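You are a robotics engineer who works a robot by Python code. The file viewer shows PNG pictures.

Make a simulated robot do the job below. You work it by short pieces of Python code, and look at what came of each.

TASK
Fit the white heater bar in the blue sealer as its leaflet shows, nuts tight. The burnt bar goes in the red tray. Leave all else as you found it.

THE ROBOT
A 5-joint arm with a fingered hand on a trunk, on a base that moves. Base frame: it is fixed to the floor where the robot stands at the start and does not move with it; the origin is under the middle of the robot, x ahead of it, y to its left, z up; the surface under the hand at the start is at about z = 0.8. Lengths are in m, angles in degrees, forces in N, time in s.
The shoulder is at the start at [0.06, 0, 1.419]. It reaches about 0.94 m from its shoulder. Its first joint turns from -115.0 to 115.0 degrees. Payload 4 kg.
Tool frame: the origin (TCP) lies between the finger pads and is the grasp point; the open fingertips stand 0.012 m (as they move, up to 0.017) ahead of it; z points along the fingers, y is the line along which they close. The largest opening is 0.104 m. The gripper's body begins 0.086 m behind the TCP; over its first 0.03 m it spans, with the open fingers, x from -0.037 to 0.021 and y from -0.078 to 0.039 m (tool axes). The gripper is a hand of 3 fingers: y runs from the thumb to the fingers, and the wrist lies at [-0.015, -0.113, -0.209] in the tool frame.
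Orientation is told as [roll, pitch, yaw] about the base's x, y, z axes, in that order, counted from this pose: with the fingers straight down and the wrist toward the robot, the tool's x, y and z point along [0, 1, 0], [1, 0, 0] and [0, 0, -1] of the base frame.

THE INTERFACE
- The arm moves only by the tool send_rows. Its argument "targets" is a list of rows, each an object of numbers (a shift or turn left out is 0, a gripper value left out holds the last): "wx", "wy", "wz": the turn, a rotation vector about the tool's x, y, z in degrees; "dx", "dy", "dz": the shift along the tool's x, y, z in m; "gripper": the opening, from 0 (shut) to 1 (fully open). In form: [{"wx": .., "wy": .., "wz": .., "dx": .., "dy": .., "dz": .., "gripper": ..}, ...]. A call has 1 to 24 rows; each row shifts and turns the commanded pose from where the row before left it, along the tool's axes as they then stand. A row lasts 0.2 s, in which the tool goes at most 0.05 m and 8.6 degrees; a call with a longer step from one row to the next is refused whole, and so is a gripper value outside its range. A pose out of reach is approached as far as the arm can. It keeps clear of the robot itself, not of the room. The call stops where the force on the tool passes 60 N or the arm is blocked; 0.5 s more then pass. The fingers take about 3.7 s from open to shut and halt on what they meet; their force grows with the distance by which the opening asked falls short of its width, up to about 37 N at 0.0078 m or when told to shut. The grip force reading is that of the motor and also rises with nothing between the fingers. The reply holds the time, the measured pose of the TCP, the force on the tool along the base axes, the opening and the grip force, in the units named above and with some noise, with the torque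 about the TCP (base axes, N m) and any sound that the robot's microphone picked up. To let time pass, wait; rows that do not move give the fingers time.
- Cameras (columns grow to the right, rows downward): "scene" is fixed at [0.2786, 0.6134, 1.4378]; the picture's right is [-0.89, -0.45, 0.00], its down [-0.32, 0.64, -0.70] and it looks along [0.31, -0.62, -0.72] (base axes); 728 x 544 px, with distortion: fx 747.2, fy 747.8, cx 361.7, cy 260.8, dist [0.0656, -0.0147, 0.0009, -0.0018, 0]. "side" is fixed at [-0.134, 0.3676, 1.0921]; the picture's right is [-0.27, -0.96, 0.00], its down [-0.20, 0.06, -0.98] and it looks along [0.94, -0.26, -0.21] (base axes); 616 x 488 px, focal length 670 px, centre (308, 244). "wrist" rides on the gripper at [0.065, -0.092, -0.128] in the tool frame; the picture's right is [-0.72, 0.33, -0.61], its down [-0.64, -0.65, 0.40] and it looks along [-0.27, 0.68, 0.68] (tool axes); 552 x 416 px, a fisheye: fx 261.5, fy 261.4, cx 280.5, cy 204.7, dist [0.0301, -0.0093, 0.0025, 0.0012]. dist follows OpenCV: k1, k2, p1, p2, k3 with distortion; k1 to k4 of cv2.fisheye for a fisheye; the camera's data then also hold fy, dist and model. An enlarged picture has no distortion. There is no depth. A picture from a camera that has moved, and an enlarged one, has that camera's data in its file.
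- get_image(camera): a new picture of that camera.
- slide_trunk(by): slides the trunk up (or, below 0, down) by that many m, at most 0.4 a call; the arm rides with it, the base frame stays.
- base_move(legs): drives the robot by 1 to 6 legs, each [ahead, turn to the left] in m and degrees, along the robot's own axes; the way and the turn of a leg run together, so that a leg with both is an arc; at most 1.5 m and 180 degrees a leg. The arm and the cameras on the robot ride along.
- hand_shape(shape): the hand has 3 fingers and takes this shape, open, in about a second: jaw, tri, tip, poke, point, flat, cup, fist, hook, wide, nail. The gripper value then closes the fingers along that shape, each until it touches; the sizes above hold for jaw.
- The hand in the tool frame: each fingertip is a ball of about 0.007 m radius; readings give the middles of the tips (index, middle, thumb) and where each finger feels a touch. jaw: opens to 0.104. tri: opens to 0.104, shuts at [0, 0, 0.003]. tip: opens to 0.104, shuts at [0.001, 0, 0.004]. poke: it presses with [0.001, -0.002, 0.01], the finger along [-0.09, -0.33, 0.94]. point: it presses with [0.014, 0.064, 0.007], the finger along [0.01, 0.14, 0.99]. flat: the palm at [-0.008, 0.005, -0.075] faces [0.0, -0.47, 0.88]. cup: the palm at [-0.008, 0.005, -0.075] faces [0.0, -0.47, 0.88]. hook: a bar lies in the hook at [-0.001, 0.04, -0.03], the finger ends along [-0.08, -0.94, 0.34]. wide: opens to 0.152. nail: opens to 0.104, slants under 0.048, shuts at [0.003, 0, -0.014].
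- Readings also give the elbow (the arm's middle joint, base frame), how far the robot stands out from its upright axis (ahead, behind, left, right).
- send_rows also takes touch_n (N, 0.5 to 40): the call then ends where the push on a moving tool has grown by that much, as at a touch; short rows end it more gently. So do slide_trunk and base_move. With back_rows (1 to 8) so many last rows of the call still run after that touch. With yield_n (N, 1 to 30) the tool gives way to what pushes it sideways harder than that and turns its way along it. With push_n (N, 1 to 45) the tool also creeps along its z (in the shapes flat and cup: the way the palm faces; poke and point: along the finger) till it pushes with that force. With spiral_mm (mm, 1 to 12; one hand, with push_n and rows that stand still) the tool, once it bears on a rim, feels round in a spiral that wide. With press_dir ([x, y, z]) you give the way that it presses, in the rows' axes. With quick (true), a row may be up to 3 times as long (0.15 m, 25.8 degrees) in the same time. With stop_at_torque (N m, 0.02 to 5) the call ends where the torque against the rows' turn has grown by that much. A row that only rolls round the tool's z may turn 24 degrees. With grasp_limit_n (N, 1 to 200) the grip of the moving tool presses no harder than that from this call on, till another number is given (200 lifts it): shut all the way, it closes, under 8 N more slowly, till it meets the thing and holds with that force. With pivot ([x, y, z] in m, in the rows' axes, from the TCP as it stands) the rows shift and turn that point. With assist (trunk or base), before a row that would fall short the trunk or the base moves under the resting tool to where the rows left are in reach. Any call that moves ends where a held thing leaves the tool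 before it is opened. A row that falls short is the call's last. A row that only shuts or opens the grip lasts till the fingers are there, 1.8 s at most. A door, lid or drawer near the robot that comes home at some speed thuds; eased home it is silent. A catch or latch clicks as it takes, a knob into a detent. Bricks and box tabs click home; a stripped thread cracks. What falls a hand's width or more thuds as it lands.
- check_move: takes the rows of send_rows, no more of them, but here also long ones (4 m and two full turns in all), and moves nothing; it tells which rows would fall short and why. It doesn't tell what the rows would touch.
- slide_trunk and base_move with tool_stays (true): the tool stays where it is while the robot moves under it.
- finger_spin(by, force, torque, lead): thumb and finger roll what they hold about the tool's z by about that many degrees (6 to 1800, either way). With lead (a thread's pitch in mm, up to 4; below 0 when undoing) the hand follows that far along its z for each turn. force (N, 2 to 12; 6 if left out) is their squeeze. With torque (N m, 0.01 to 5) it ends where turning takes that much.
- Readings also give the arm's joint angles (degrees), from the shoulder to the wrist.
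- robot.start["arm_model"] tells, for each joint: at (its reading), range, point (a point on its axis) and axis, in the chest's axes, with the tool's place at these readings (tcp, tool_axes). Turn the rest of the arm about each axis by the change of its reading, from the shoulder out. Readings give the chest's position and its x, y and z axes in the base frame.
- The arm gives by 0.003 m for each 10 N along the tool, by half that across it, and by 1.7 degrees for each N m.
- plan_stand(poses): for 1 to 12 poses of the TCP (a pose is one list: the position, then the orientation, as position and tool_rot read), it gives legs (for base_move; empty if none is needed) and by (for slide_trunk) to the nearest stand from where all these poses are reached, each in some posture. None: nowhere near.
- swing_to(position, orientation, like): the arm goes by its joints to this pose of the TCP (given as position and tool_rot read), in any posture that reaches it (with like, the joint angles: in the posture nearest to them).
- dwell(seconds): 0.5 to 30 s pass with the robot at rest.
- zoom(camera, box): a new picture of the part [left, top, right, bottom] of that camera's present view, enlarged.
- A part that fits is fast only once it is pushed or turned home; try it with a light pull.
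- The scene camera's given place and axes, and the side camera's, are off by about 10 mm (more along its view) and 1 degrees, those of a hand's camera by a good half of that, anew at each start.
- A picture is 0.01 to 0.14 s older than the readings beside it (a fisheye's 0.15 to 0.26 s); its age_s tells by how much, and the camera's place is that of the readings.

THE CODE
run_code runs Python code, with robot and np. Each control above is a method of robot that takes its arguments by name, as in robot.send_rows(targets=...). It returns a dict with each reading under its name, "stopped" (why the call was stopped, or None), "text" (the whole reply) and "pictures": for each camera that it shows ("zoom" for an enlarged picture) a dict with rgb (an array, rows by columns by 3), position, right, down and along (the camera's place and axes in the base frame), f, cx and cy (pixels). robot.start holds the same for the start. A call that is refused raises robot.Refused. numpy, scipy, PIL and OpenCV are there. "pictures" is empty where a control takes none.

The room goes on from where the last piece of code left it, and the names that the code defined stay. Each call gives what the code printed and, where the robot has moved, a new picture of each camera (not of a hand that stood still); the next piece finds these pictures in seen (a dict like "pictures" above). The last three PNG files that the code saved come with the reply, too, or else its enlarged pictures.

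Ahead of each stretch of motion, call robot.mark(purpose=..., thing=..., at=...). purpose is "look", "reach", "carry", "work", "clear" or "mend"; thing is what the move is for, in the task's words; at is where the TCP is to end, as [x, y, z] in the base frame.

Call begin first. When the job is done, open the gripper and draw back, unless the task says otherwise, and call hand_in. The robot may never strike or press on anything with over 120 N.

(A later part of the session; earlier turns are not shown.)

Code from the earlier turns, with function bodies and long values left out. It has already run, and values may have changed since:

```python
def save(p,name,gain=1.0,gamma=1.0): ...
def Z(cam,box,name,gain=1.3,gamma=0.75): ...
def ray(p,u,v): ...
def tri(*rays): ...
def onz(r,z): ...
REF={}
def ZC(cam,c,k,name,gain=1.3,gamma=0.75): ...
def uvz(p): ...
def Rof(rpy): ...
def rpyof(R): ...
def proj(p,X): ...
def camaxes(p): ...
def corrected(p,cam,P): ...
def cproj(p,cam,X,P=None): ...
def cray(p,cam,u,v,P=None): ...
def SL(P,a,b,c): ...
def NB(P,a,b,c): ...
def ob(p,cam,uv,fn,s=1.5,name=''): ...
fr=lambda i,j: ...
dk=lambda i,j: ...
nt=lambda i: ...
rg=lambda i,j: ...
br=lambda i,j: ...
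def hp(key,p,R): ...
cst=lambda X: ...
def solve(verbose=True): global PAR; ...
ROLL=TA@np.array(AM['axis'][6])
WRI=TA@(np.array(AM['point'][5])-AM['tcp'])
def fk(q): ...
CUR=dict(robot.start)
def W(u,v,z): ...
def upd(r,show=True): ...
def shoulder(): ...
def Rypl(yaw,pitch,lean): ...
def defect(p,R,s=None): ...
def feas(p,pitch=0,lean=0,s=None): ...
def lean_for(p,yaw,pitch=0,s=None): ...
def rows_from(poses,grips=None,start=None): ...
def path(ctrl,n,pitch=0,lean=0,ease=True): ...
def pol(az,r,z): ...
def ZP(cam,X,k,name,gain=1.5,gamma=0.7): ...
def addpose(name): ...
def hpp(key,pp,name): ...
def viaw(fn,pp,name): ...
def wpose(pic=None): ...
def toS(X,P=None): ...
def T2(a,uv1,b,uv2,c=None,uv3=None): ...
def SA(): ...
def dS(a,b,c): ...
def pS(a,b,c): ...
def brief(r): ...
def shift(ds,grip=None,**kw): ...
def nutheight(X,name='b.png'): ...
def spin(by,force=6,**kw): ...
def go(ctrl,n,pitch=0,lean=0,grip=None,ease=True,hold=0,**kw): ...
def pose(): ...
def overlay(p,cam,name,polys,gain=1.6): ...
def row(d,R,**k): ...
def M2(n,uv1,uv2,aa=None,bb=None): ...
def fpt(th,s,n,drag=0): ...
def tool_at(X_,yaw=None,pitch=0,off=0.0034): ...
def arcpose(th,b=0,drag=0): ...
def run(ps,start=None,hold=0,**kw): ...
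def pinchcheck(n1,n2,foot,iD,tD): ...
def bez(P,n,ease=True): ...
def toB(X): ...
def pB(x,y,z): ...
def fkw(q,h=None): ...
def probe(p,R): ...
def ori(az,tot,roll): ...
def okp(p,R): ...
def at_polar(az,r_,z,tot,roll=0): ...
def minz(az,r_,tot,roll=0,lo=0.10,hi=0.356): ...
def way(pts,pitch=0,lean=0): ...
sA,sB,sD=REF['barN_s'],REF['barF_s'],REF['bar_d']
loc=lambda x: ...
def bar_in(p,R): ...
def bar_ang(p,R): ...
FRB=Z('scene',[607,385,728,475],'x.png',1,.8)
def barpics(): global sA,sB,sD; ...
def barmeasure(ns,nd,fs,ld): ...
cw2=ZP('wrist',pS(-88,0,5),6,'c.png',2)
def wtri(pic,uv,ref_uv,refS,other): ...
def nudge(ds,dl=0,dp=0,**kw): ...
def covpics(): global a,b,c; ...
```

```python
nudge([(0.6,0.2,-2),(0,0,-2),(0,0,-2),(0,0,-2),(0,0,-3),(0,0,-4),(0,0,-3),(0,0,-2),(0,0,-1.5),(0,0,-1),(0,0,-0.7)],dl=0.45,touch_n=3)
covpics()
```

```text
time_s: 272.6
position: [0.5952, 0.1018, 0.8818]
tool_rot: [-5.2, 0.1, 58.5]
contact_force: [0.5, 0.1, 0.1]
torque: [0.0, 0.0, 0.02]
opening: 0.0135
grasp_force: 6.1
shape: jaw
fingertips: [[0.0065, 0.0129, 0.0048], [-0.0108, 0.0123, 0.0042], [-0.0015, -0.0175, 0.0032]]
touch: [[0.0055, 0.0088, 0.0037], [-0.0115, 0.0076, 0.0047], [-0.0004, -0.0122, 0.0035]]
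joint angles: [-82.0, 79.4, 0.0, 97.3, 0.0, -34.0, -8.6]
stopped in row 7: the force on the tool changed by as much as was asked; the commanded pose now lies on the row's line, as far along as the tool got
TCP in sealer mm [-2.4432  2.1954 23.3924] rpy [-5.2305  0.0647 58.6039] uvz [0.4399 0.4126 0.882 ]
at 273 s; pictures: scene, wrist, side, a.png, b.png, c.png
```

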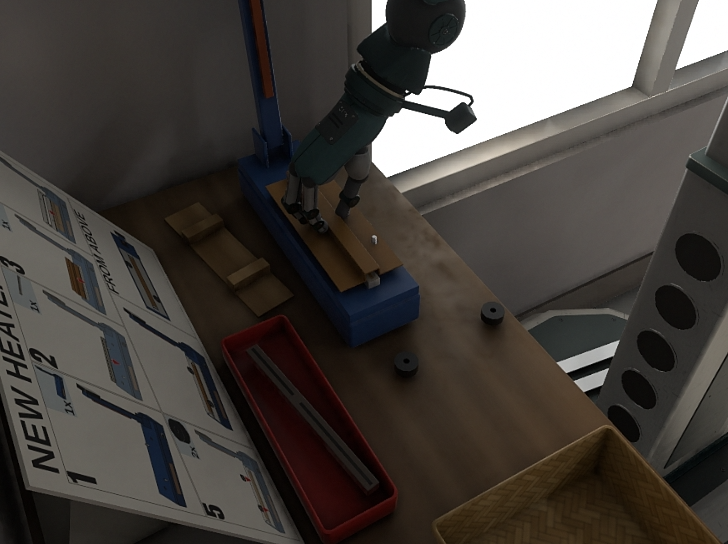

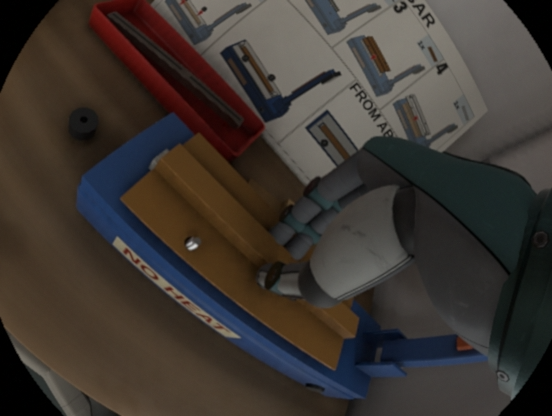

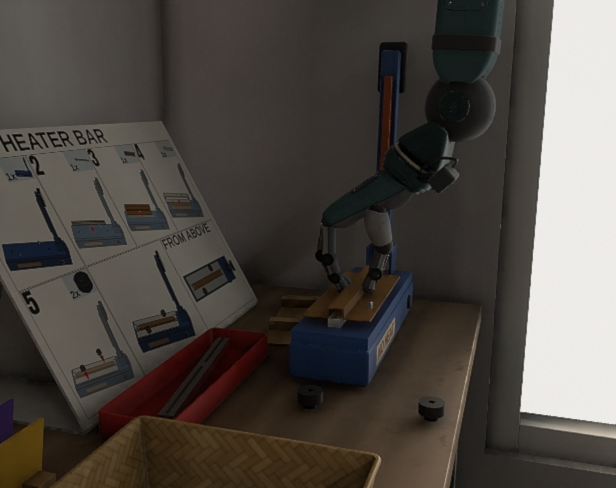

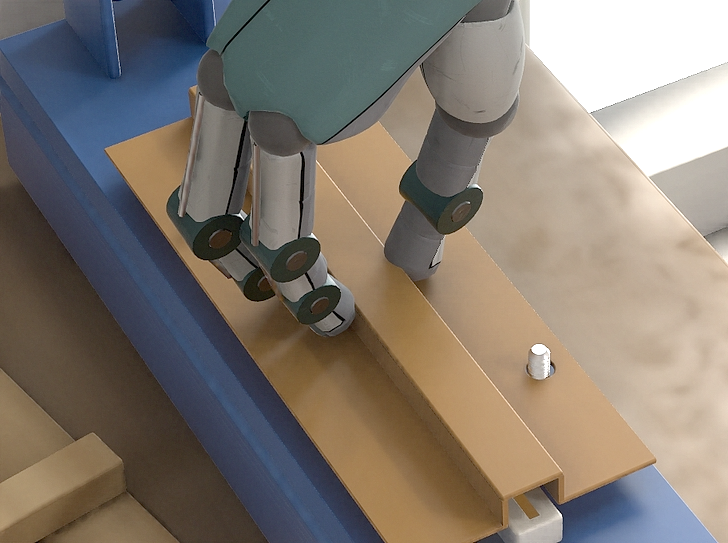

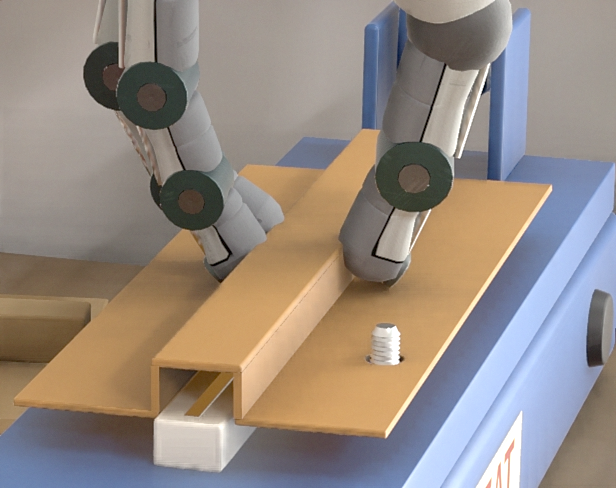

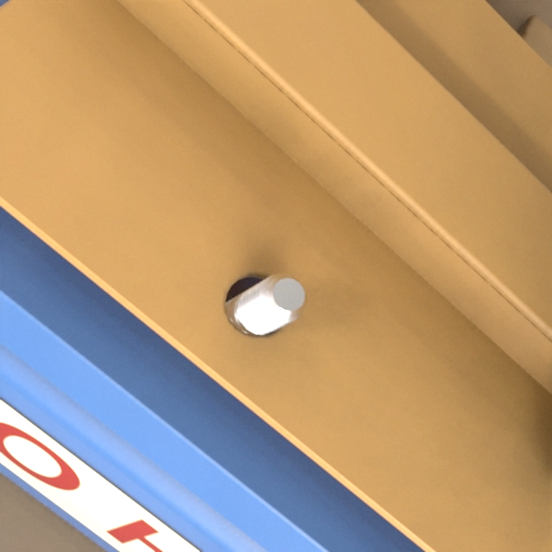

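```python
hA=M2('holeA',(541,368),(385,359))
c2=M2('near-b',(655,461),(386,432))
c3=M2('far+b',(105,149),(246,165))
r1=M2('r1',(503,499),(151,361))
r2=M2('r2',(562,473),(240,368))
d=ZP('side',pS(-95,0,10),12,'d.png',1.8)
e=ZP('scene',pS(-95,0,10),10,'e.png',1.6)
```

```text
holeA [-50.49 -28.18  11.29] [0.1, 0.1]
near-b [-95.08 -37.72  10.51] [0.3, 0.3]
far+b [93.2  37.94 11.84] [0.2, 0.2]
r1 [-95.74   9.13  20.57] [0.1, 0.1]
r2 [-95.37  -8.73  20.79] [0.0, 0.0]
at 273 s; pictures: d.png, e.png
```

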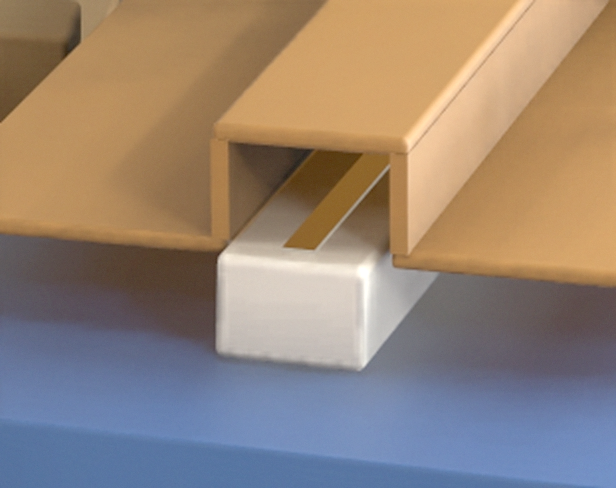

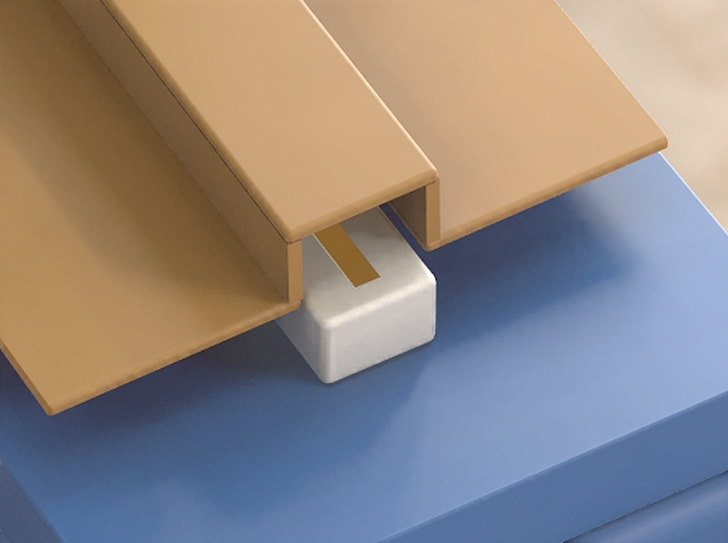

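```python
nudge([(0.6,0,-1.2),(0,0,-1.5),(0,0,-1.5),(0,0,-1.5),(0,0,-1.5),(0,0,-1.2),(0,0,-1),(0,0,-0.7),(0,0,-0.5)],touch_n=4)
covpics()
```

```text
time_s: 274.7
position: [0.5952, 0.1024, 0.8725]
tool_rot: [-5.2, 0.0, 58.5]
contact_force: [0.4, -0.1, 1.4]
torque: [0.02, 0.01, -0.01]
opening: 0.0122
grasp_force: 5.3
shape: jaw
fingertips: [[0.0065, 0.0129, 0.0048], [-0.0108, 0.0123, 0.0042], [-0.0015, -0.0175, 0.0032]]
touch: [[0.0071, 0.0094, 0.0064], [-0.0099, 0.0066, 0.0033], [-0.0011, -0.0121, 0.0022]]
joint angles: [-81.9, 81.1, 0.0, 95.7, 0.0, -34.1, -8.6]
TCP in sealer mm [-1.989   2.2616 14.6666] rpy [-5.2443 -0.0165 58.5521] uvz [0.4403 0.4126 0.8733]
at 275 s; pictures: scene, wrist, side, a.png, b.png, c.png
```

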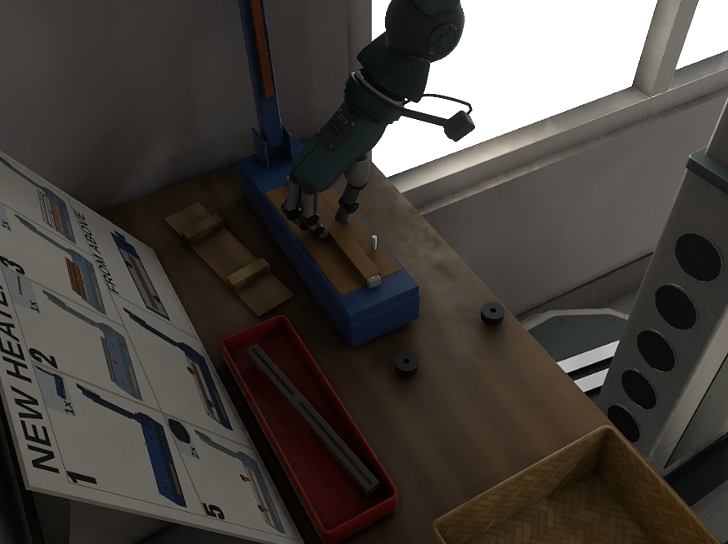

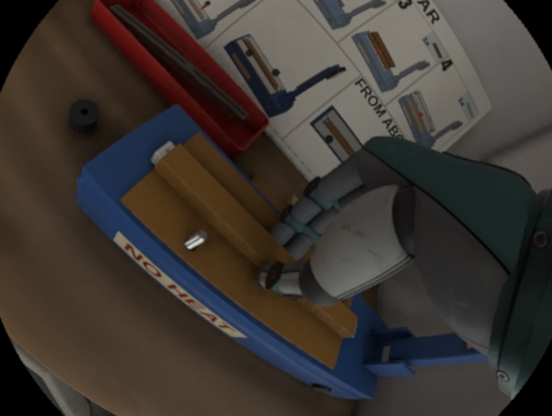

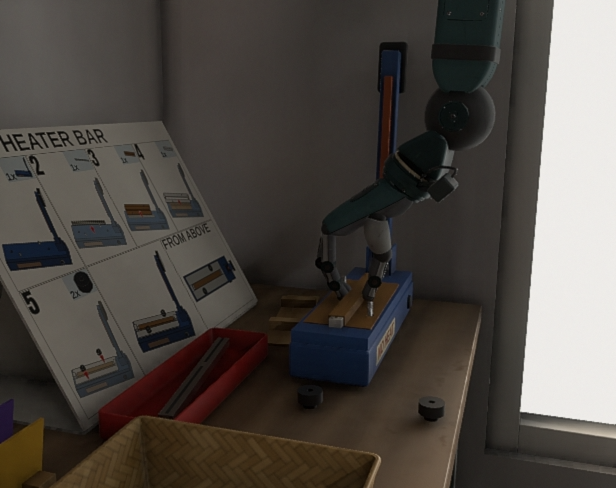

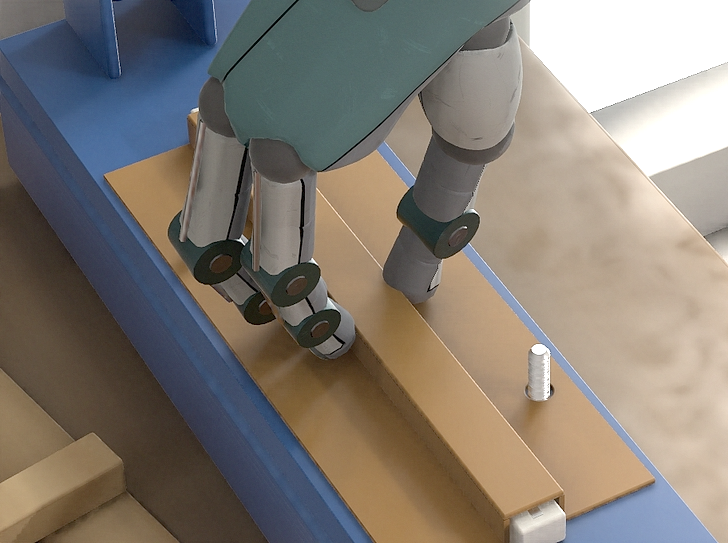

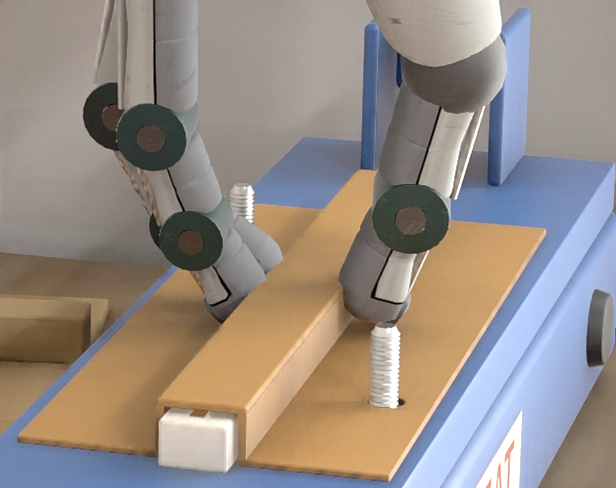

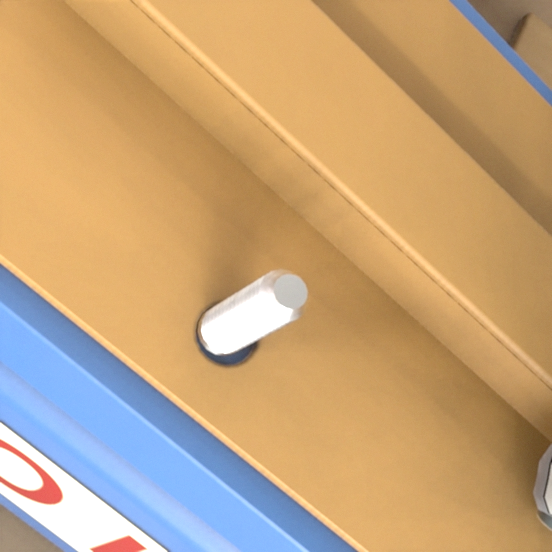

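```python
c2=M2('near-b',(655,479),(389,474))
c3=M2('far+b',(104,174),(244,204))
r2=M2('r2',(563,491),(245,409))
robot.mark(purpose="clear", thing="brown cover", at=[float(x) for x in pS(-2,2,60)])
shift([dS(0,0,0)],grip=0.30)
shift([dS(0,0,6),dS(0,0,14),dS(0,0,22)],grip=0.30)
covpics()
```

```text
near-b [-94.06 -38.52   1.89] [0.1, 0.1]
far+b [94.79 38.69  1.35] [0.1, 0.1]
r2 [-94.24  -9.7   12.25] [0.1, 0.1]
time_s: 276.2
position: [0.5953, 0.1027, 0.8726]
tool_rot: [-5.2, 0.0, 58.5]
contact_force: [-0.2, 1.0, 1.8]
mean force: [0.15, -0.2, 1.39]
torque: [0.02, -0.06, 0.01]
opening: 0.0335
grasp_force: 0.1
shape: jaw
fingertips: [[0.0062, 0.0246, 0.0041], [-0.0111, 0.0228, 0.0044], [-0.0013, -0.0245, 0.0037]]
touch: [[0.0097, 0.0264, 0.0119], -, -]
joint angles: [-81.9, 81.1, 0.0, 95.7, 0.0, -34.1, -8.6]
TCP in sealer mm [-2.0687  2.4599 14.7071] rpy [-5.248  -0.0278 58.5576] uvz [0.4402 0.4128 0.8733]
time_s: 277.2
position: [0.5934, 0.1015, 0.9143]
tool_rot: [-5.2, 0.0, 58.5]
contact_force: [-0.5, -0.6, -0.3]
torque: [0.01, 0.0, -0.01]
opening: 0.0322
grasp_force: 0.2
shape: jaw
fingertips: [[0.0063, 0.0225, 0.0037], [-0.0111, 0.0228, 0.0044], [-0.0013, -0.0245, 0.0037]]
joint angles: [-82.0, 74.2, 0.0, 102.0, 0.0, -33.4, -8.6]
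TCP in sealer mm [-2.9222  1.1153 55.675 ] rpy [-5.1783  0.0289 58.6007] uvz [0.4394 0.4115 0.9143]
at 277 s; pictures: scene, wrist, side, a.png, b.png, c.png
```

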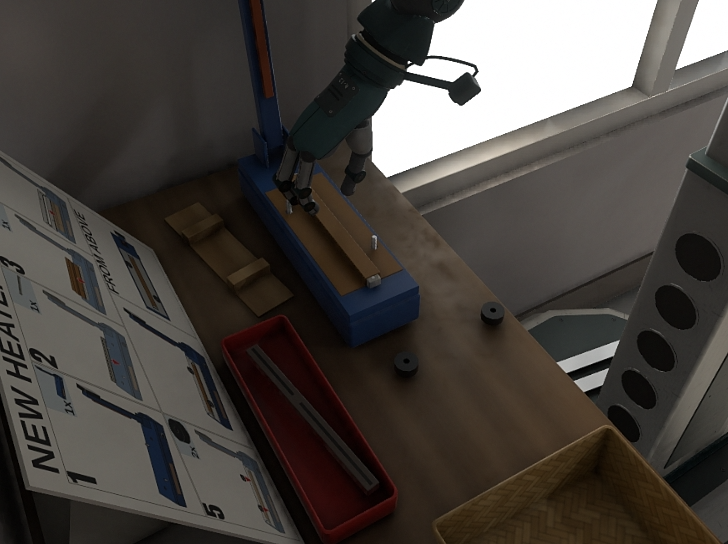

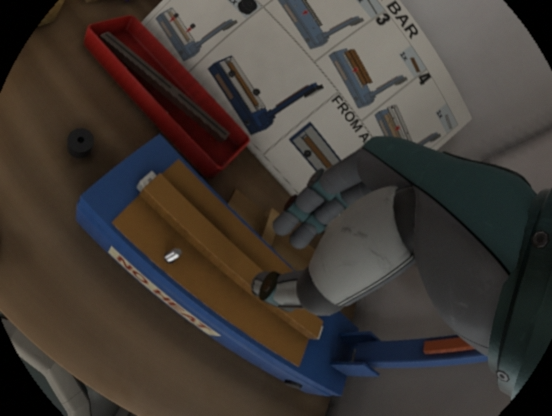

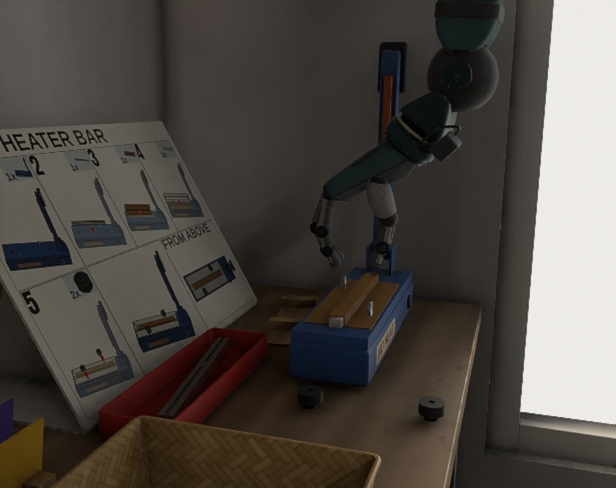

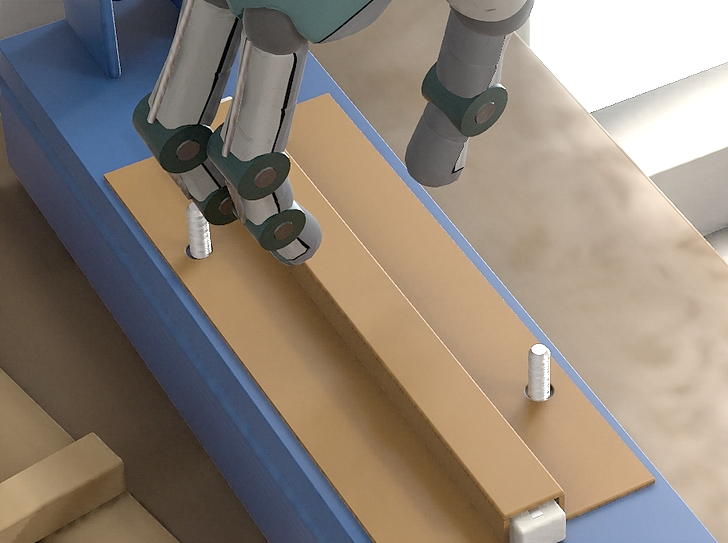

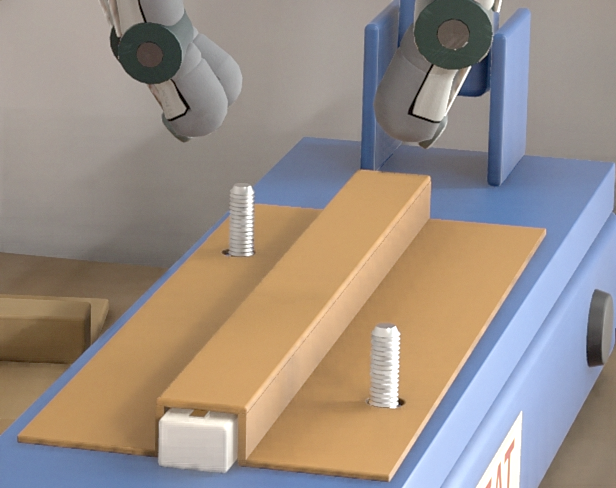

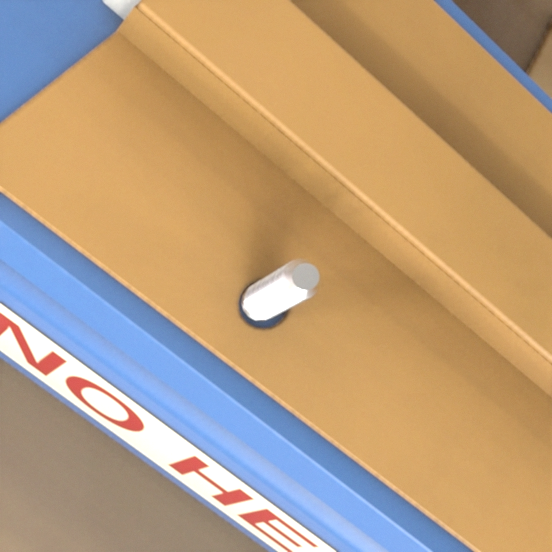

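```python
print(CUR)
print(robot.start['arm_model'])
```

```text
{'stopped': None, 'text': "time_s: 277.2\nposition: [0.5934, 0.1015, 0.9143]\ntool_rot: [-5.2, 0.0, 58.5]\ncontact_force: [-0.5, -0.6, -0.3]\ntorque: [0.01, 0.0, -0.01]\nopening: 0.0322\ngrasp_force: 0.2\nshape: jaw\nfingertips: [[0.0063, 0.0225, 0.0037], [-0.0111, 0.0228, 0.0044], [-0.0013, -0.0245, 0.0037]]\njoint angles: [-82.0, 74.2, 0.0, 102.0, 0.0, -33.4, -8.6]\nelbow: [0.4958, -0.0429, 1.4761]\njoints allow a turn about the tool's z of: [0.0, 0.0]\ntrunk travel left (down, up): [-0.932, 0.058]\nrobot x, y, heading: [0.2314, -0.2794, -30.2]\nstands out: [0.286, 0.286, 0.567, 0.326]\nchest position: [0.2333, -0.2766, 1.4193]\nchest axes: [[0.864, -0.5036, 0.0], [0.5036, 0.864, 0.0001], [-0.0001, 0.0, 1.0]]", 'time_s': 277.2, 'position': [0.5934, 0.1015, 0.9143], 'tool_rot': [-5.2, 0.0, 58.5], 'contact_force': [-0.5, -0.6, -0.3], 'torque': [0.01, 0.0, -0.01], 'opening': 0.0322, 'grasp_force': 0.2, 'shape': 'jaw', 'fingertips': [[0.0063, 0.0225, 0.0037], [-0.0111, 0.0228, 0.0044], [-0.0013, -0.0245, 0.0037]], 'joint angles': [-82.0, 74.2, 0.0, 102.0, 0.0, -33.4, -8.6], 'elbow': [0.4958, -0.0429, 1.4761], 'trunk travel left (down, up)': [-0.932, 0.058], 'robot x, y, heading': [0.2314, -0.2794, -30.2], 'stands out': [0.286, 0.286, 0.567, 0.326], 'chest position': [0.2333, -0.2766, 1.4193], 'chest axes': [[0.864, -0.5036, 0.0], [0.5036, 0.864, 0.0001], [-0.0001, 0.0, 1.0]], 'pictures': {'scene': {'position': array([0.2786, 0.6134, 1.4378]), 'right': array([-0.8926, -0.4509,  0.    ]), 'down': array([-0.3228,  0.6389, -0.6983]), 'along': array([ 0.3149, -0.6233, -0.7158]), 'f': 747.2, 'cx': 361.7, 'cy': 260.8, 'fy': 747.8, 'dist': array([ 0.0656, -0.0147,  0.0009, -0.0018,  0.    ]), 'model': 'radial', 'age_s':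 0.032, 'rgb': array([[[61, 57, 54],
        [61, 57, 55],
        [60, 56, 54],
        ...,
        [22, 19, 19],
        [22, 20, 19],
        [22, 22, 21]],

       [[61, 58, 56],
        [62, 58, 57],
        [60, 57, 56],
        ...,
        [22, 20, 19],
        [21, 19, 18],
        [21, 20, 19]],

       [[60, 56, 55],
        [59, 56, 54],
        [59, 57, 55],
        ...,
        [21, 19, 18],
        [23, 21, 20],
        [21, 20, 19]],

       ...,

       [[34, 32, 32],
        [35, 33, 32],
        [33, 32, 31],
        ...,
        [41, 47, 43],
        [43, 48, 44],
        [42, 46, 43]],

       [[36, 35, 33],
        [35, 34, 32],
        [34, 33, 32],
        ...,
        [43, 49, 44],
        [43, 48, 44],
        [42, 47, 44]],

       [[36, 34, 33],
        [36, 35, 33],
        [35, 34, 32],
        ...,
        [42, 48, 43],
        [42, 48, 44],
        [44, 51, 46]]], shape=(544, 728, 3), dtype=uint8)}, 'wrist': {'position': array([0.1264, 0.1508, 1.0225]), 'right': array([ 0.4308, -0.6173,  0.6583]), 'down': array([ 0.0366, -0.7169, -0.6962]), 'along': array([ 0.9017,  0.324 , -0.2863]), 'f': 261.5, 'cx': 280.5, 'cy': 204.7, 'fy': 261.4, 'dist': array([ 0.0301, -0.0093,  0.0025,  0.0012]), 'model': 'fisheye', 'age_s': 0.158, 'rgb': array([[[0, 1, 0],
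        [0, 1, 0],
        [0, 0, 0],
        ...,
        [0, 1, 0],
        [0, 0, 0],
        [0, 0, 0]],

       [[0, 1, 1],
        [1, 1, 1],
        [0, 1, 0],
        ...,
        [0, 0, 0],
        [0, 0, 0],
        [0, 0, 0]],

       [[0, 0, 1],
        [0, 0, 1],
        [0, 0, 0],
        ...,
        [0, 0, 0],
        [1, 0, 1],
        [0, 0, 0]],

       ...,

       [[2, 0, 1],
        [1, 1, 1],
        [0, 0, 0],
        ...,
        [0, 0, 1],
        [0, 0, 0],
        [0, 0, 0]],

       [[0, 0, 0],
        [1, 1, 0],
        [0, 0, 0],
        ...,
        [0, 0, 0],
        [1, 1, 0],
        [0, 0, 0]],

       [[0, 0, 0],
        [0, 0, 0],
        [0, 1, 0],
        ...,
        [0, 0, 0],
        [0, 0, 0],
        [0, 1, 0]]], shape=(416, 552, 3), dtype=uint8)}, 'side': {'position': array([-0.134 ,  0.3676,  1.0921]), 'right': array([-0.2687, -0.9632,  0.    ]), 'down': array([-0.1987,  0.0554, -0.9785]), 'along': array([ 0.9425, -0.263 , -0.2063]), 'f': 670.4, 'cx': 308.0, 'cy': 244.0, 'age_s': 0.029, 'rgb': array([[[105, 102,  97],
        [104, 100,  95],
        [105, 100,  95],
        ...,
        [ 20,  26,  25],
        [ 19,  26,  24],
        [ 19,  27,  24]],

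       [[106, 101,  96],
        [106, 101,  96],
        [106, 102,  96],
        ...,
        [ 20,  26,  25],
        [ 20,  27,  25],
        [ 19,  25,  24]],

       [[107, 103,  97],
        [106, 102,  96],
        [106, 102,  96],
        ...,
        [ 19,  26,  24],
        [ 20,  26,  24],
        [ 20,  26,  25]],

       ...,

       [[ 75,  54,  13],
        [ 76,  54,  14],
        [ 77,  56,  15],
        ...,
        [ 83,  78,  73],
        [ 83,  78,  73],
        [ 83,  79,  74]],

       [[ 74,  54,  14],
        [ 75,  54,  13],
        [ 76,  55,  14],
        ...,
        [ 84,  78,  74],
        [ 84,  79,  74],
        [ 83,  78,  74]],

       [[ 73,  54,  14],
        [ 75,  55,  14],
        [ 76,  55,  14],
        ...,
        [ 83,  79,  74],
        [ 84,  79,  75],
        [ 82,  77,  73]]], shape=(488, 616, 3), dtype=uint8)}}, 'arm_model': {'at': [-36.44, 97.33, 0.0, 132.5, 0.0, -115.17, 3.01], 'range': [[-112.0, 112.0], [-18.0, 155.0], [0.0, 0.0], [2.0, 147.0], [0.0, 0.0], [-115.0, 115.0], [-172.0, 172.0]], 'point': [[0.06, -0.0002, -0.0999], [0.06, -0.0002, 0.0001], [0.1412, 0.0598, -0.0129], [0.3269, 0.1969, -0.0803], [0.2766, 0.1597, -0.182], [0.1283, 0.0503, -0.3376], [0.1795, 0.0881, -0.3668]], 'axis': [[0.0, 0.0002, -1.0], [-0.5939, 0.8045, 0.0001], [0.0, 0.0, 0.0], [-0.5939, 0.8045, 0.0001], [0.0, 0.0, 0.0], [-0.5939, 0.8045, 0.0001], [0.7311, 0.5398, -0.4172]], 'slides': [False, False, False, False, False, False, False], 'tcp': [0.2788, 0.1824, -0.4671], 'tool_axes': [[-0.5755, 0.8164, 0.0479], [0.7327, 0.4886, 0.4738], [0.3634, 0.3077, -0.8794]]}, "joints allow a turn about the tool's z of": [0.0, 0.0], 'touch': [[0.0097, 0.0264, 0.0119], None, None], 'mean force': [0.15, -0.2, 1.39], 'fingers rolled': -319.0, 'strokes': 10,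 'stopped in row 5': "the force on the tool changed by as much as was asked; the commanded pose now lies on the row's line, as far along as the tool got", 'stopped in row 4': "the force on the tool changed by as much as was asked; the commanded pose now lies on the row's line, as far along as the tool got", 'heard': 'thud', 'stopped in row 10': 'the held thing left the tool; the commanded pose is now the measured one', 'stopped in row 7': "the force on the tool changed by as much as was asked; the commanded pose now lies on the row's line, as far along as the tool got", 'stopped in row 3': "the force on the tool changed by as much as was asked; the commanded pose now lies on the row's line, as far along as the tool got"}
{'at': [-36.44, 97.33, 0.0, 132.5, 0.0, -115.17, 3.01], 'range': [[-112.0, 112.0], [-18.0, 155.0], [0.0, 0.0], [2.0, 147.0], [0.0, 0.0], [-115.0, 115.0], [-172.0, 172.0]], 'point': [[0.06, -0.0002, -0.0999], [0.06, -0.0002, 0.0001], [0.1412, 0.0598, -0.0129], [0.3269, 0.1969, -0.0803], [0.2766, 0.1597, -0.182], [0.1283, 0.0503, -0.3376], [0.1795, 0.0881, -0.3668]], 'axis': [[0.0, 0.0002, -1.0], [-0.5939, 0.8045, 0.0001], [0.0, 0.0, 0.0], [-0.5939, 0.8045, 0.0001], [0.0, 0.0, 0.0], [-0.5939, 0.8045, 0.0001], [0.7311, 0.5398, -0.4172]], 'slides': [False, False, False, False, False, False, False], 'tcp': [0.2788, 0.1824, -0.4671], 'tool_axes': [[-0.5755, 0.8164, 0.0479], [0.7327, 0.4886, 0.4738], [0.3634, 0.3077, -0.8794]]}
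at 277 s; pictures: none, as the robot has not moved
```

```python
a=ZP('scene',pB(0.08,0.03,0.26),4,'a.png',1.2)
print([k for k in REF.keys()])
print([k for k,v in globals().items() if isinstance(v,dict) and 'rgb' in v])
print(WRI,ROLL)
import os; print(os.getcwd(), os.listdir('.'))
```

```text
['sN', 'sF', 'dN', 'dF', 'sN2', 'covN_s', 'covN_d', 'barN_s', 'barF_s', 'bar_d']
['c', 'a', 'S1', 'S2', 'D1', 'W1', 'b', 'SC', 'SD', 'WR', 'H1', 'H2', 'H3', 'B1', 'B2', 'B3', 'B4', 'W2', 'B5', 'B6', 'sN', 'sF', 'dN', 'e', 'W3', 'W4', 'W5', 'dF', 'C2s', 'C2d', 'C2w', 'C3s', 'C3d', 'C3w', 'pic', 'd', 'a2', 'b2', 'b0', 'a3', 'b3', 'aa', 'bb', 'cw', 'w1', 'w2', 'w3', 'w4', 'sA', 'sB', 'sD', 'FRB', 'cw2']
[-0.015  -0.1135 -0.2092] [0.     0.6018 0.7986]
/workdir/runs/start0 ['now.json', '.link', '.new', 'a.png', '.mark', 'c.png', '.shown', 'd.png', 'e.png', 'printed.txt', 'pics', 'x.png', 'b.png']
at 277 s; pictures: a.png
```

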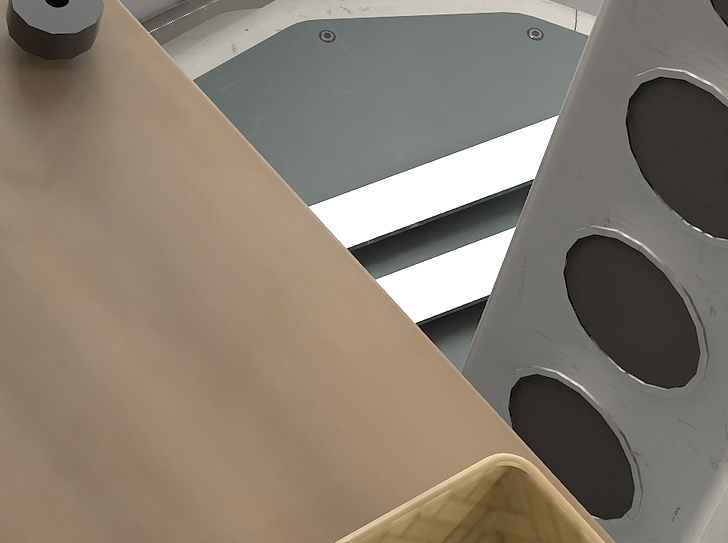

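```python
save(FRB,'a.png',1.2,0.7); save(cw2,'b.png',1.8,0.7); save(sB,'c.png',1.5,0.7)
```

```text
at 277 s; pictures: a.png, b.png, c.png
```

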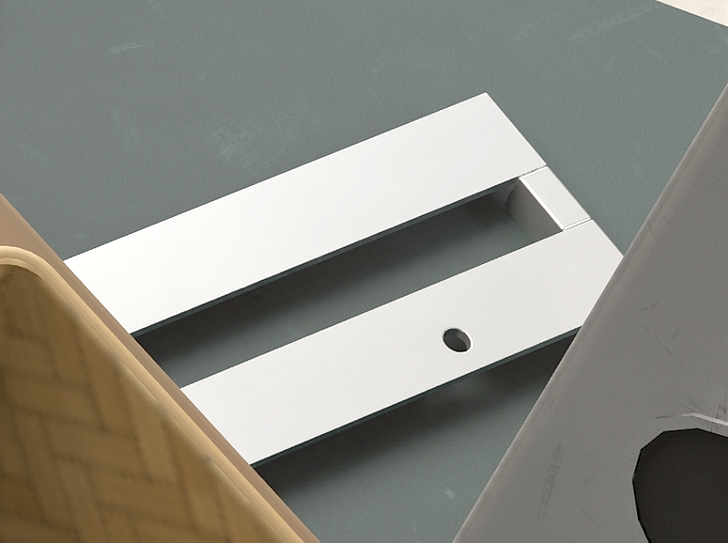

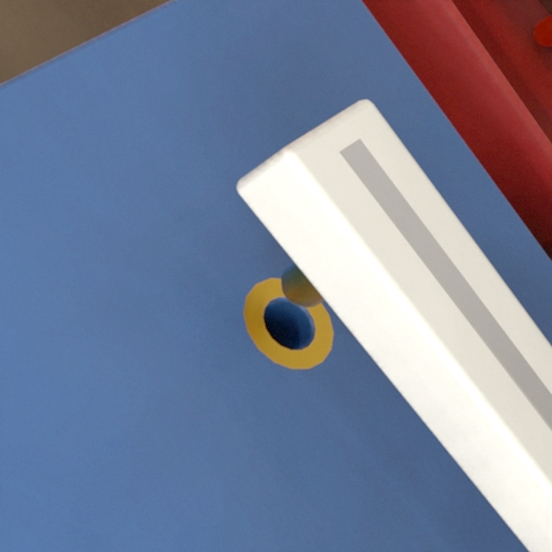

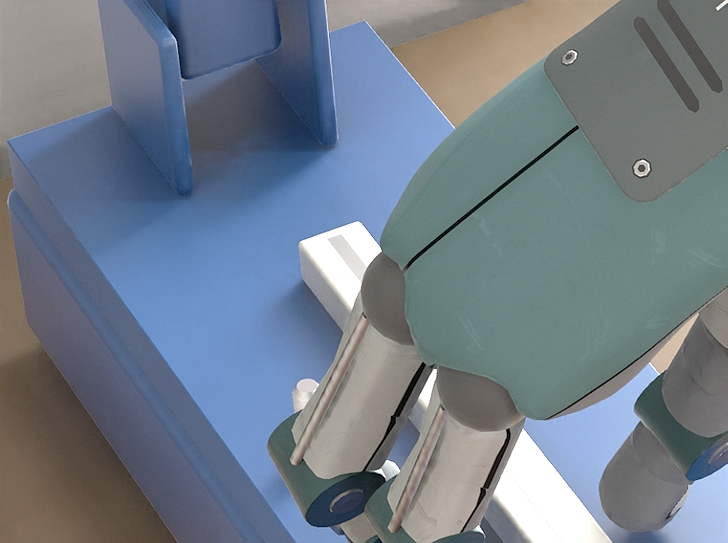

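```python
for az,roll in ((-9,171),(-9,-171),(0,171),(-17,-171)):
    p,R=at_polar(az,0.02,0.3,217,roll)
    print(az,roll,'TCP',toB(p),'y',np.array(CUR['chest axes'])@R[:,1],'z',np.array(CUR['chest axes'])@R[:,2],'minz',minz(az,0.02,217,roll,lo=0.22,hi=0.30))
p,R=at_polar(-9,0.02,0.30,217,171)
print(robot.check_move(targets=rows_from([(p,R)]))['text'][:900])
p,R=at_polar(-9,0.02,0.26,217,171)
print(robot.check_move(targets=rows_from([(p,R)]))['text'][:900])
s=robot.get_image(camera='scene')['pictures']['scene']
a=Z('scene',[364,136,728,544],'a.png',1.5,0.7)
```

```text
-9 171 TCP [ 0.0783 -0.0123  0.3   ] y [-0.9996  0.032  -0.0057] z [ 0.0088  0.094  -0.9955] minz None
-9 -171 TCP [ 0.0766 -0.0232  0.3   ] y [-0.9604  0.2788 -0.0056] z [-0.0207 -0.092  -0.9956] minz None
0 171 TCP [ 0.08   -0.0093  0.3   ] y [-0.9923 -0.1248 -0.0057] z [-0.006   0.0942 -0.9955] minz None
-17 -171 TCP [ 0.0732 -0.0253  0.3   ] y [-0.9123  0.4097 -0.0056] z [-0.0333 -0.0882 -0.9956] minz None
would fall short: row 1 (row 1: the arm can't take that pose from this posture; short by 0.782 m and 88.0 degrees; no clear posture reaches the last pose from here; with assist the robot looks for a place from which the rows are in reach)
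fingertips at the last pose, as now bent (base frame): [[0.272, -0.321, 0.298], [0.28, -0.306, 0.299], [0.314, -0.34, 0.299]]
would fall short: row 1 (row 1: the arm can't take that pose from this posture; short by 0.812 m and 88.0 degrees; no clear posture reaches the last pose from here; with assist the robot looks for a place from which the rows are in reach)
fingertips at the last pose, as now bent (base frame): [[0.271, -0.321, 0.258], [0.28, -0.306, 0.259], [0.313, -0.341, 0.259]]
at 277 s; pictures: scene, wrist, side, a.png
```

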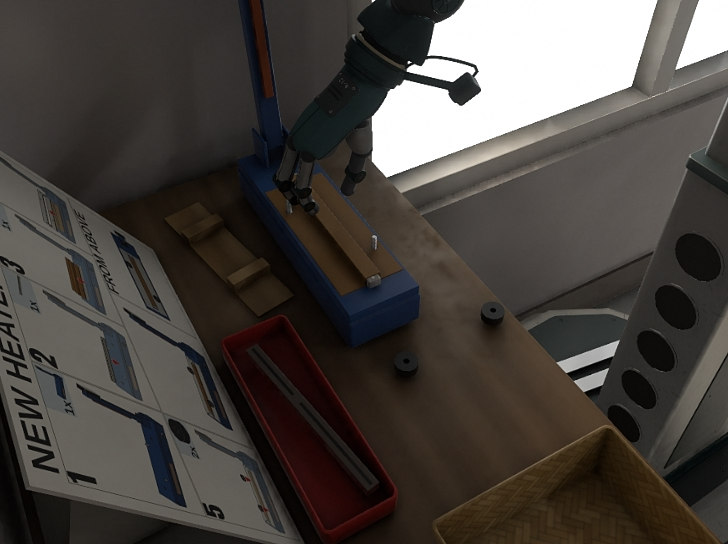

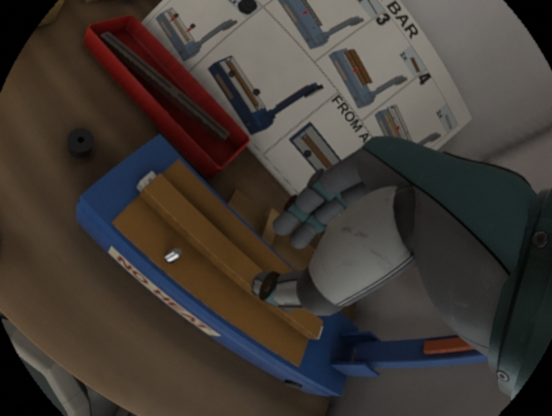

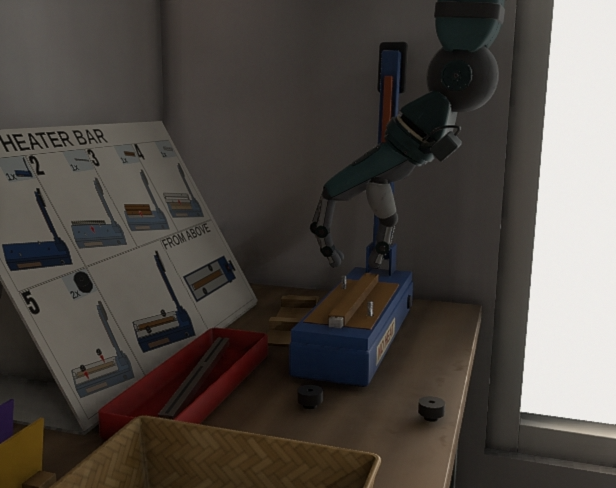

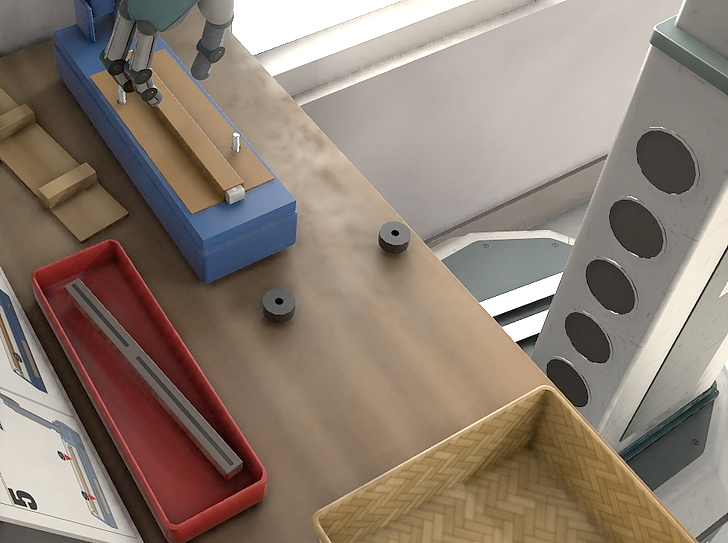

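```python
for az,r_,tot,roll in ((0,0.02,217,170),(-9,0.02,217,170),(-9,0.03,217,165),(0,0.06,217,170),(72,0.11,190,0),(72,0.11,217,170),(72,0.11,217,-170)):
    print('---',az,r_,tot,roll)
    for z in (0.6,0.45,0.356,0.32,0.30,0.285,0.275,0.268):
        print(z,probe(*at_polar(az,r_,z,tot,roll))[:150])
```

```text
--- 0 0.02 217 170
0.6  the last pose is in reach with the trunk moved by -0.1 m; with assist the robot looks for a place from which the rows are in reach)
0.45  no clear posture reaches the last pose from here; it does with the base -0.1 m ahead and 0.0 to the left and the trunk moved by -0.3; with assist the
0.356  no clear posture reaches the last pose from here; with assist the robot looks for a place from which the rows are in reach)
0.32  no clear posture reaches the last pose from here; with assist the robot looks for a place from which the rows are in reach)
0.3  no clear posture reaches the last pose from here; with assist the robot looks for a place from which the rows are in reach)
0.285  no clear posture reaches the last pose from here; with assist the robot looks for a place from which the rows are in reach)
0.275  no clear posture reaches the last pose from here; with assist the robot looks for a place from which the rows are in reach)
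0.268  no clear posture reaches the last pose from here; with assist the robot looks for a place from which the rows are in reach)
--- -9 0.02 217 170
0.6  the last pose is in reach with the trunk moved by -0.1 m; with assist the robot looks for a place from which the rows are in reach)
0.45  no clear posture reaches the last pose from here; with assist the robot looks for a place from which the rows are in reach)
0.356  no clear posture reaches the last pose from here; with assist the robot looks for a place from which the rows are in reach)
0.32  no clear posture reaches the last pose from here; with assist the robot looks for a place from which the rows are in reach)
0.3  no clear posture reaches the last pose from here; with assist the robot looks for a place from which the rows are in reach)
0.285  no clear posture reaches the last pose from here; with assist the robot looks for a place from which the rows are in reach)
0.275  no clear posture reaches the last pose from here; with assist the robot looks for a place from which the rows are in reach)
0.268  no clear posture reaches the last pose from here; with assist the robot looks for a place from which the rows are in reach)
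--- -9 0.03 217 165
0.6  the last pose is in reach with the trunk moved by -0.1 m; with assist the robot looks for a place from which the rows are in reach)
0.45  no clear posture reaches the last pose from here; with assist the robot looks for a place from which the rows are in reach)
0.356  no clear posture reaches the last pose from here; with assist the robot looks for a place from which the rows are in reach)
0.32  no clear posture reaches the last pose from here; with assist the robot looks for a place from which the rows are in reach)
0.3  no clear posture reaches the last pose from here; with assist the robot looks for a place from which the rows are in reach)
0.285  no clear posture reaches the last pose from here; with assist the robot looks for a place from which the rows are in reach)
0.275  no clear posture reaches the last pose from here; with assist the robot looks for a place from which the rows are in reach)
0.268  no clear posture reaches the last pose from here; with assist the robot looks for a place from which the rows are in reach)
--- 0 0.06 217 170
0.6  the last pose is in reach with the trunk moved by -0.1 m; with assist the robot looks for a place from which the rows are in reach)
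0.45  no clear posture reaches the last pose from here; it does with the base 0.1 m ahead and 0.0 to the left and the trunk moved by -0.3; with assist the 
0.356  no clear posture reaches the last pose from here; with assist the robot looks for a place from which the rows are in reach)
0.32  no clear posture reaches the last pose from here; with assist the robot looks for a place from which the rows are in reach)
0.3  no clear posture reaches the last pose from here; with assist the robot looks for a place from which the rows are in reach)
0.285  no clear posture reaches the last pose from here; with assist the robot looks for a place from which the rows are in reach)
0.275  no clear posture reaches the last pose from here; with assist the robot looks for a place from which the rows are in reach)
0.268  no clear posture reaches the last pose from here; with assist the robot looks for a place from which the rows are in reach)
--- 72 0.11 190 0
0.6  the last pose is in reach with the trunk moved by -0.2 m; with assist the robot looks for a place from which the rows are in reach)
0.45  the last pose is in reach with the trunk moved by -0.35 m; with assist the robot looks for a place from which the rows are in reach)
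0.356  the last pose is in reach with the trunk moved by -0.45 m; with assist the robot looks for a place from which the rows are in reach)
0.32  the last pose is in reach with the trunk moved by -0.45 m; with assist the robot looks for a place from which the rows are in reach)
0.3  the last pose is in reach with the trunk moved by -0.5 m; with assist the robot looks for a place from which the rows are in reach)
0.285  no clear posture reaches the last pose from here; with assist the robot looks for a place from which the rows are in reach)
0.275  no clear posture reaches the last pose from here; with assist the robot looks for a place from which the rows are in reach)
0.268  no clear posture reaches the last pose from here; with assist the robot looks for a place from which the rows are in reach)
--- 72 0.11 217 170
0.6  the last pose is in reach with the trunk moved by -0.2 m; with assist the robot looks for a place from which the rows are in reach)
0.45  the last pose is in reach with the trunk moved by -0.35 m; with assist the robot looks for a place from which the rows are in reach)
0.356  the last pose is in reach with the trunk moved by -0.45 m; with assist the robot looks for a place from which the rows are in reach)
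0.32  the last pose is in reach with the trunk moved by -0.45 m; with assist the robot looks for a place from which the rows are in reach)
0.3  the last pose is in reach with the trunk moved by -0.5 m; with assist the robot looks for a place from which the rows are in reach)
0.285  the last pose is in reach with the trunk moved by -0.5 m; with assist the robot looks for a place from which the rows are in reach)
0.275  the last pose is in reach with the trunk moved by -0.5 m; with assist the robot looks for a place from which the rows are in reach)
0.268  no clear posture reaches the last pose from here; with assist the robot looks for a place from which the rows are in reach)
--- 72 0.11 217 -170
0.6  the last pose is in reach with the trunk moved by -0.2 m; with assist the robot looks for a place from which the rows are in reach)
0.45  the last pose is in reach with the trunk moved by -0.35 m; with assist the robot looks for a place from which the rows are in reach)
0.356  the last pose is in reach with the trunk moved by -0.45 m; with assist the robot looks for a place from which the rows are in reach)
0.32  the last pose is in reach with the trunk moved by -0.45 m; with assist the robot looks for a place from which the rows are in reach)
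0.3  the last pose is in reach with the trunk moved by -0.5 m; with assist the robot looks for a place from which the rows are in reach)
0.285  the last pose is in reach with the trunk moved by -0.5 m; with assist the robot looks for a place from which the rows are in reach)
0.275  the last pose is in reach with the trunk moved by -0.5 m; with assist the robot looks for a place from which the rows are in reach)
0.268  no clear posture reaches the last pose from here; with assist the robot looks for a place from which the rows are in reach)
at 277 s; pictures: scene, wrist, side
```

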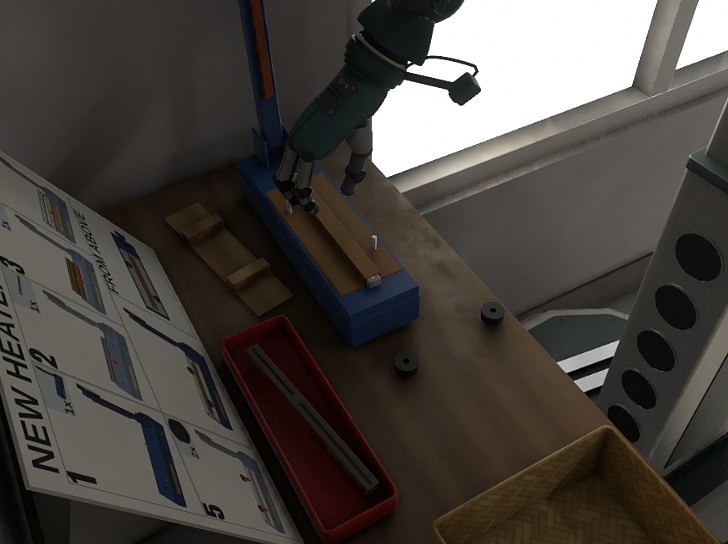

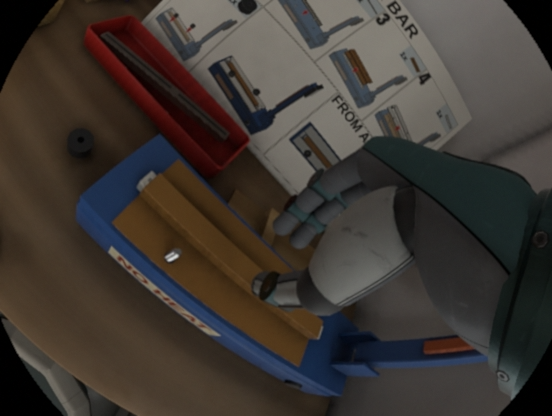

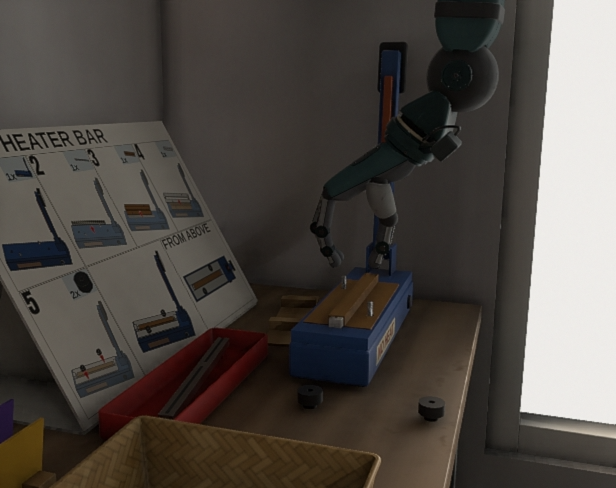

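```python
FRA=ZP('scene',pB(0.08,0.03,0.26),4,'a.png',1.2); STA_=(np.array(CUR['chest position']),np.array(CUR['chest axes']))
robot.mark(purpose="mend", thing="metal frame", at=[float(x) for x in pB(0.08-0.15,-0.02,0.265)])
brief(robot.base_move(legs=[[-0.15,0]]))
print(CUR['robot x, y, heading'],CUR['chest position'],uvz(shoulder()))
a=ZP('scene',pB(0.08,-0.02,0.26),5,'a.png',1.0)
```

```text
time_s: 279.1
position: [0.4644, 0.1773, 0.9131]
tool_rot: [-5.1, 0.2, 58.7]
contact_force: [-1.3, -0.5, -0.5]
torque: [-0.03, -0.03, 0.01]
opening: 0.0322
grasp_force: 0.1
shape: jaw
fingertips: [[0.0063, 0.0225, 0.0037], [-0.0111, 0.0228, 0.0044], [-0.0013, -0.0245, 0.0037]]
joint angles: [-82.0, 74.2, 0.0, 101.9, 0.0, -33.4, -8.6]
TCP in sealer mm [-151.9829   -6.2575   55.3954] rpy [-5.1832  0.0931 58.6959] uvz [0.2903 0.4039 0.914 ]
[0.1065, -0.1985, -30.1] [0.1054, -0.2006, 1.4197] [ 0.2585 -0.1058  1.4197]
at 279 s; pictures: scene, wrist, side, a.png
```

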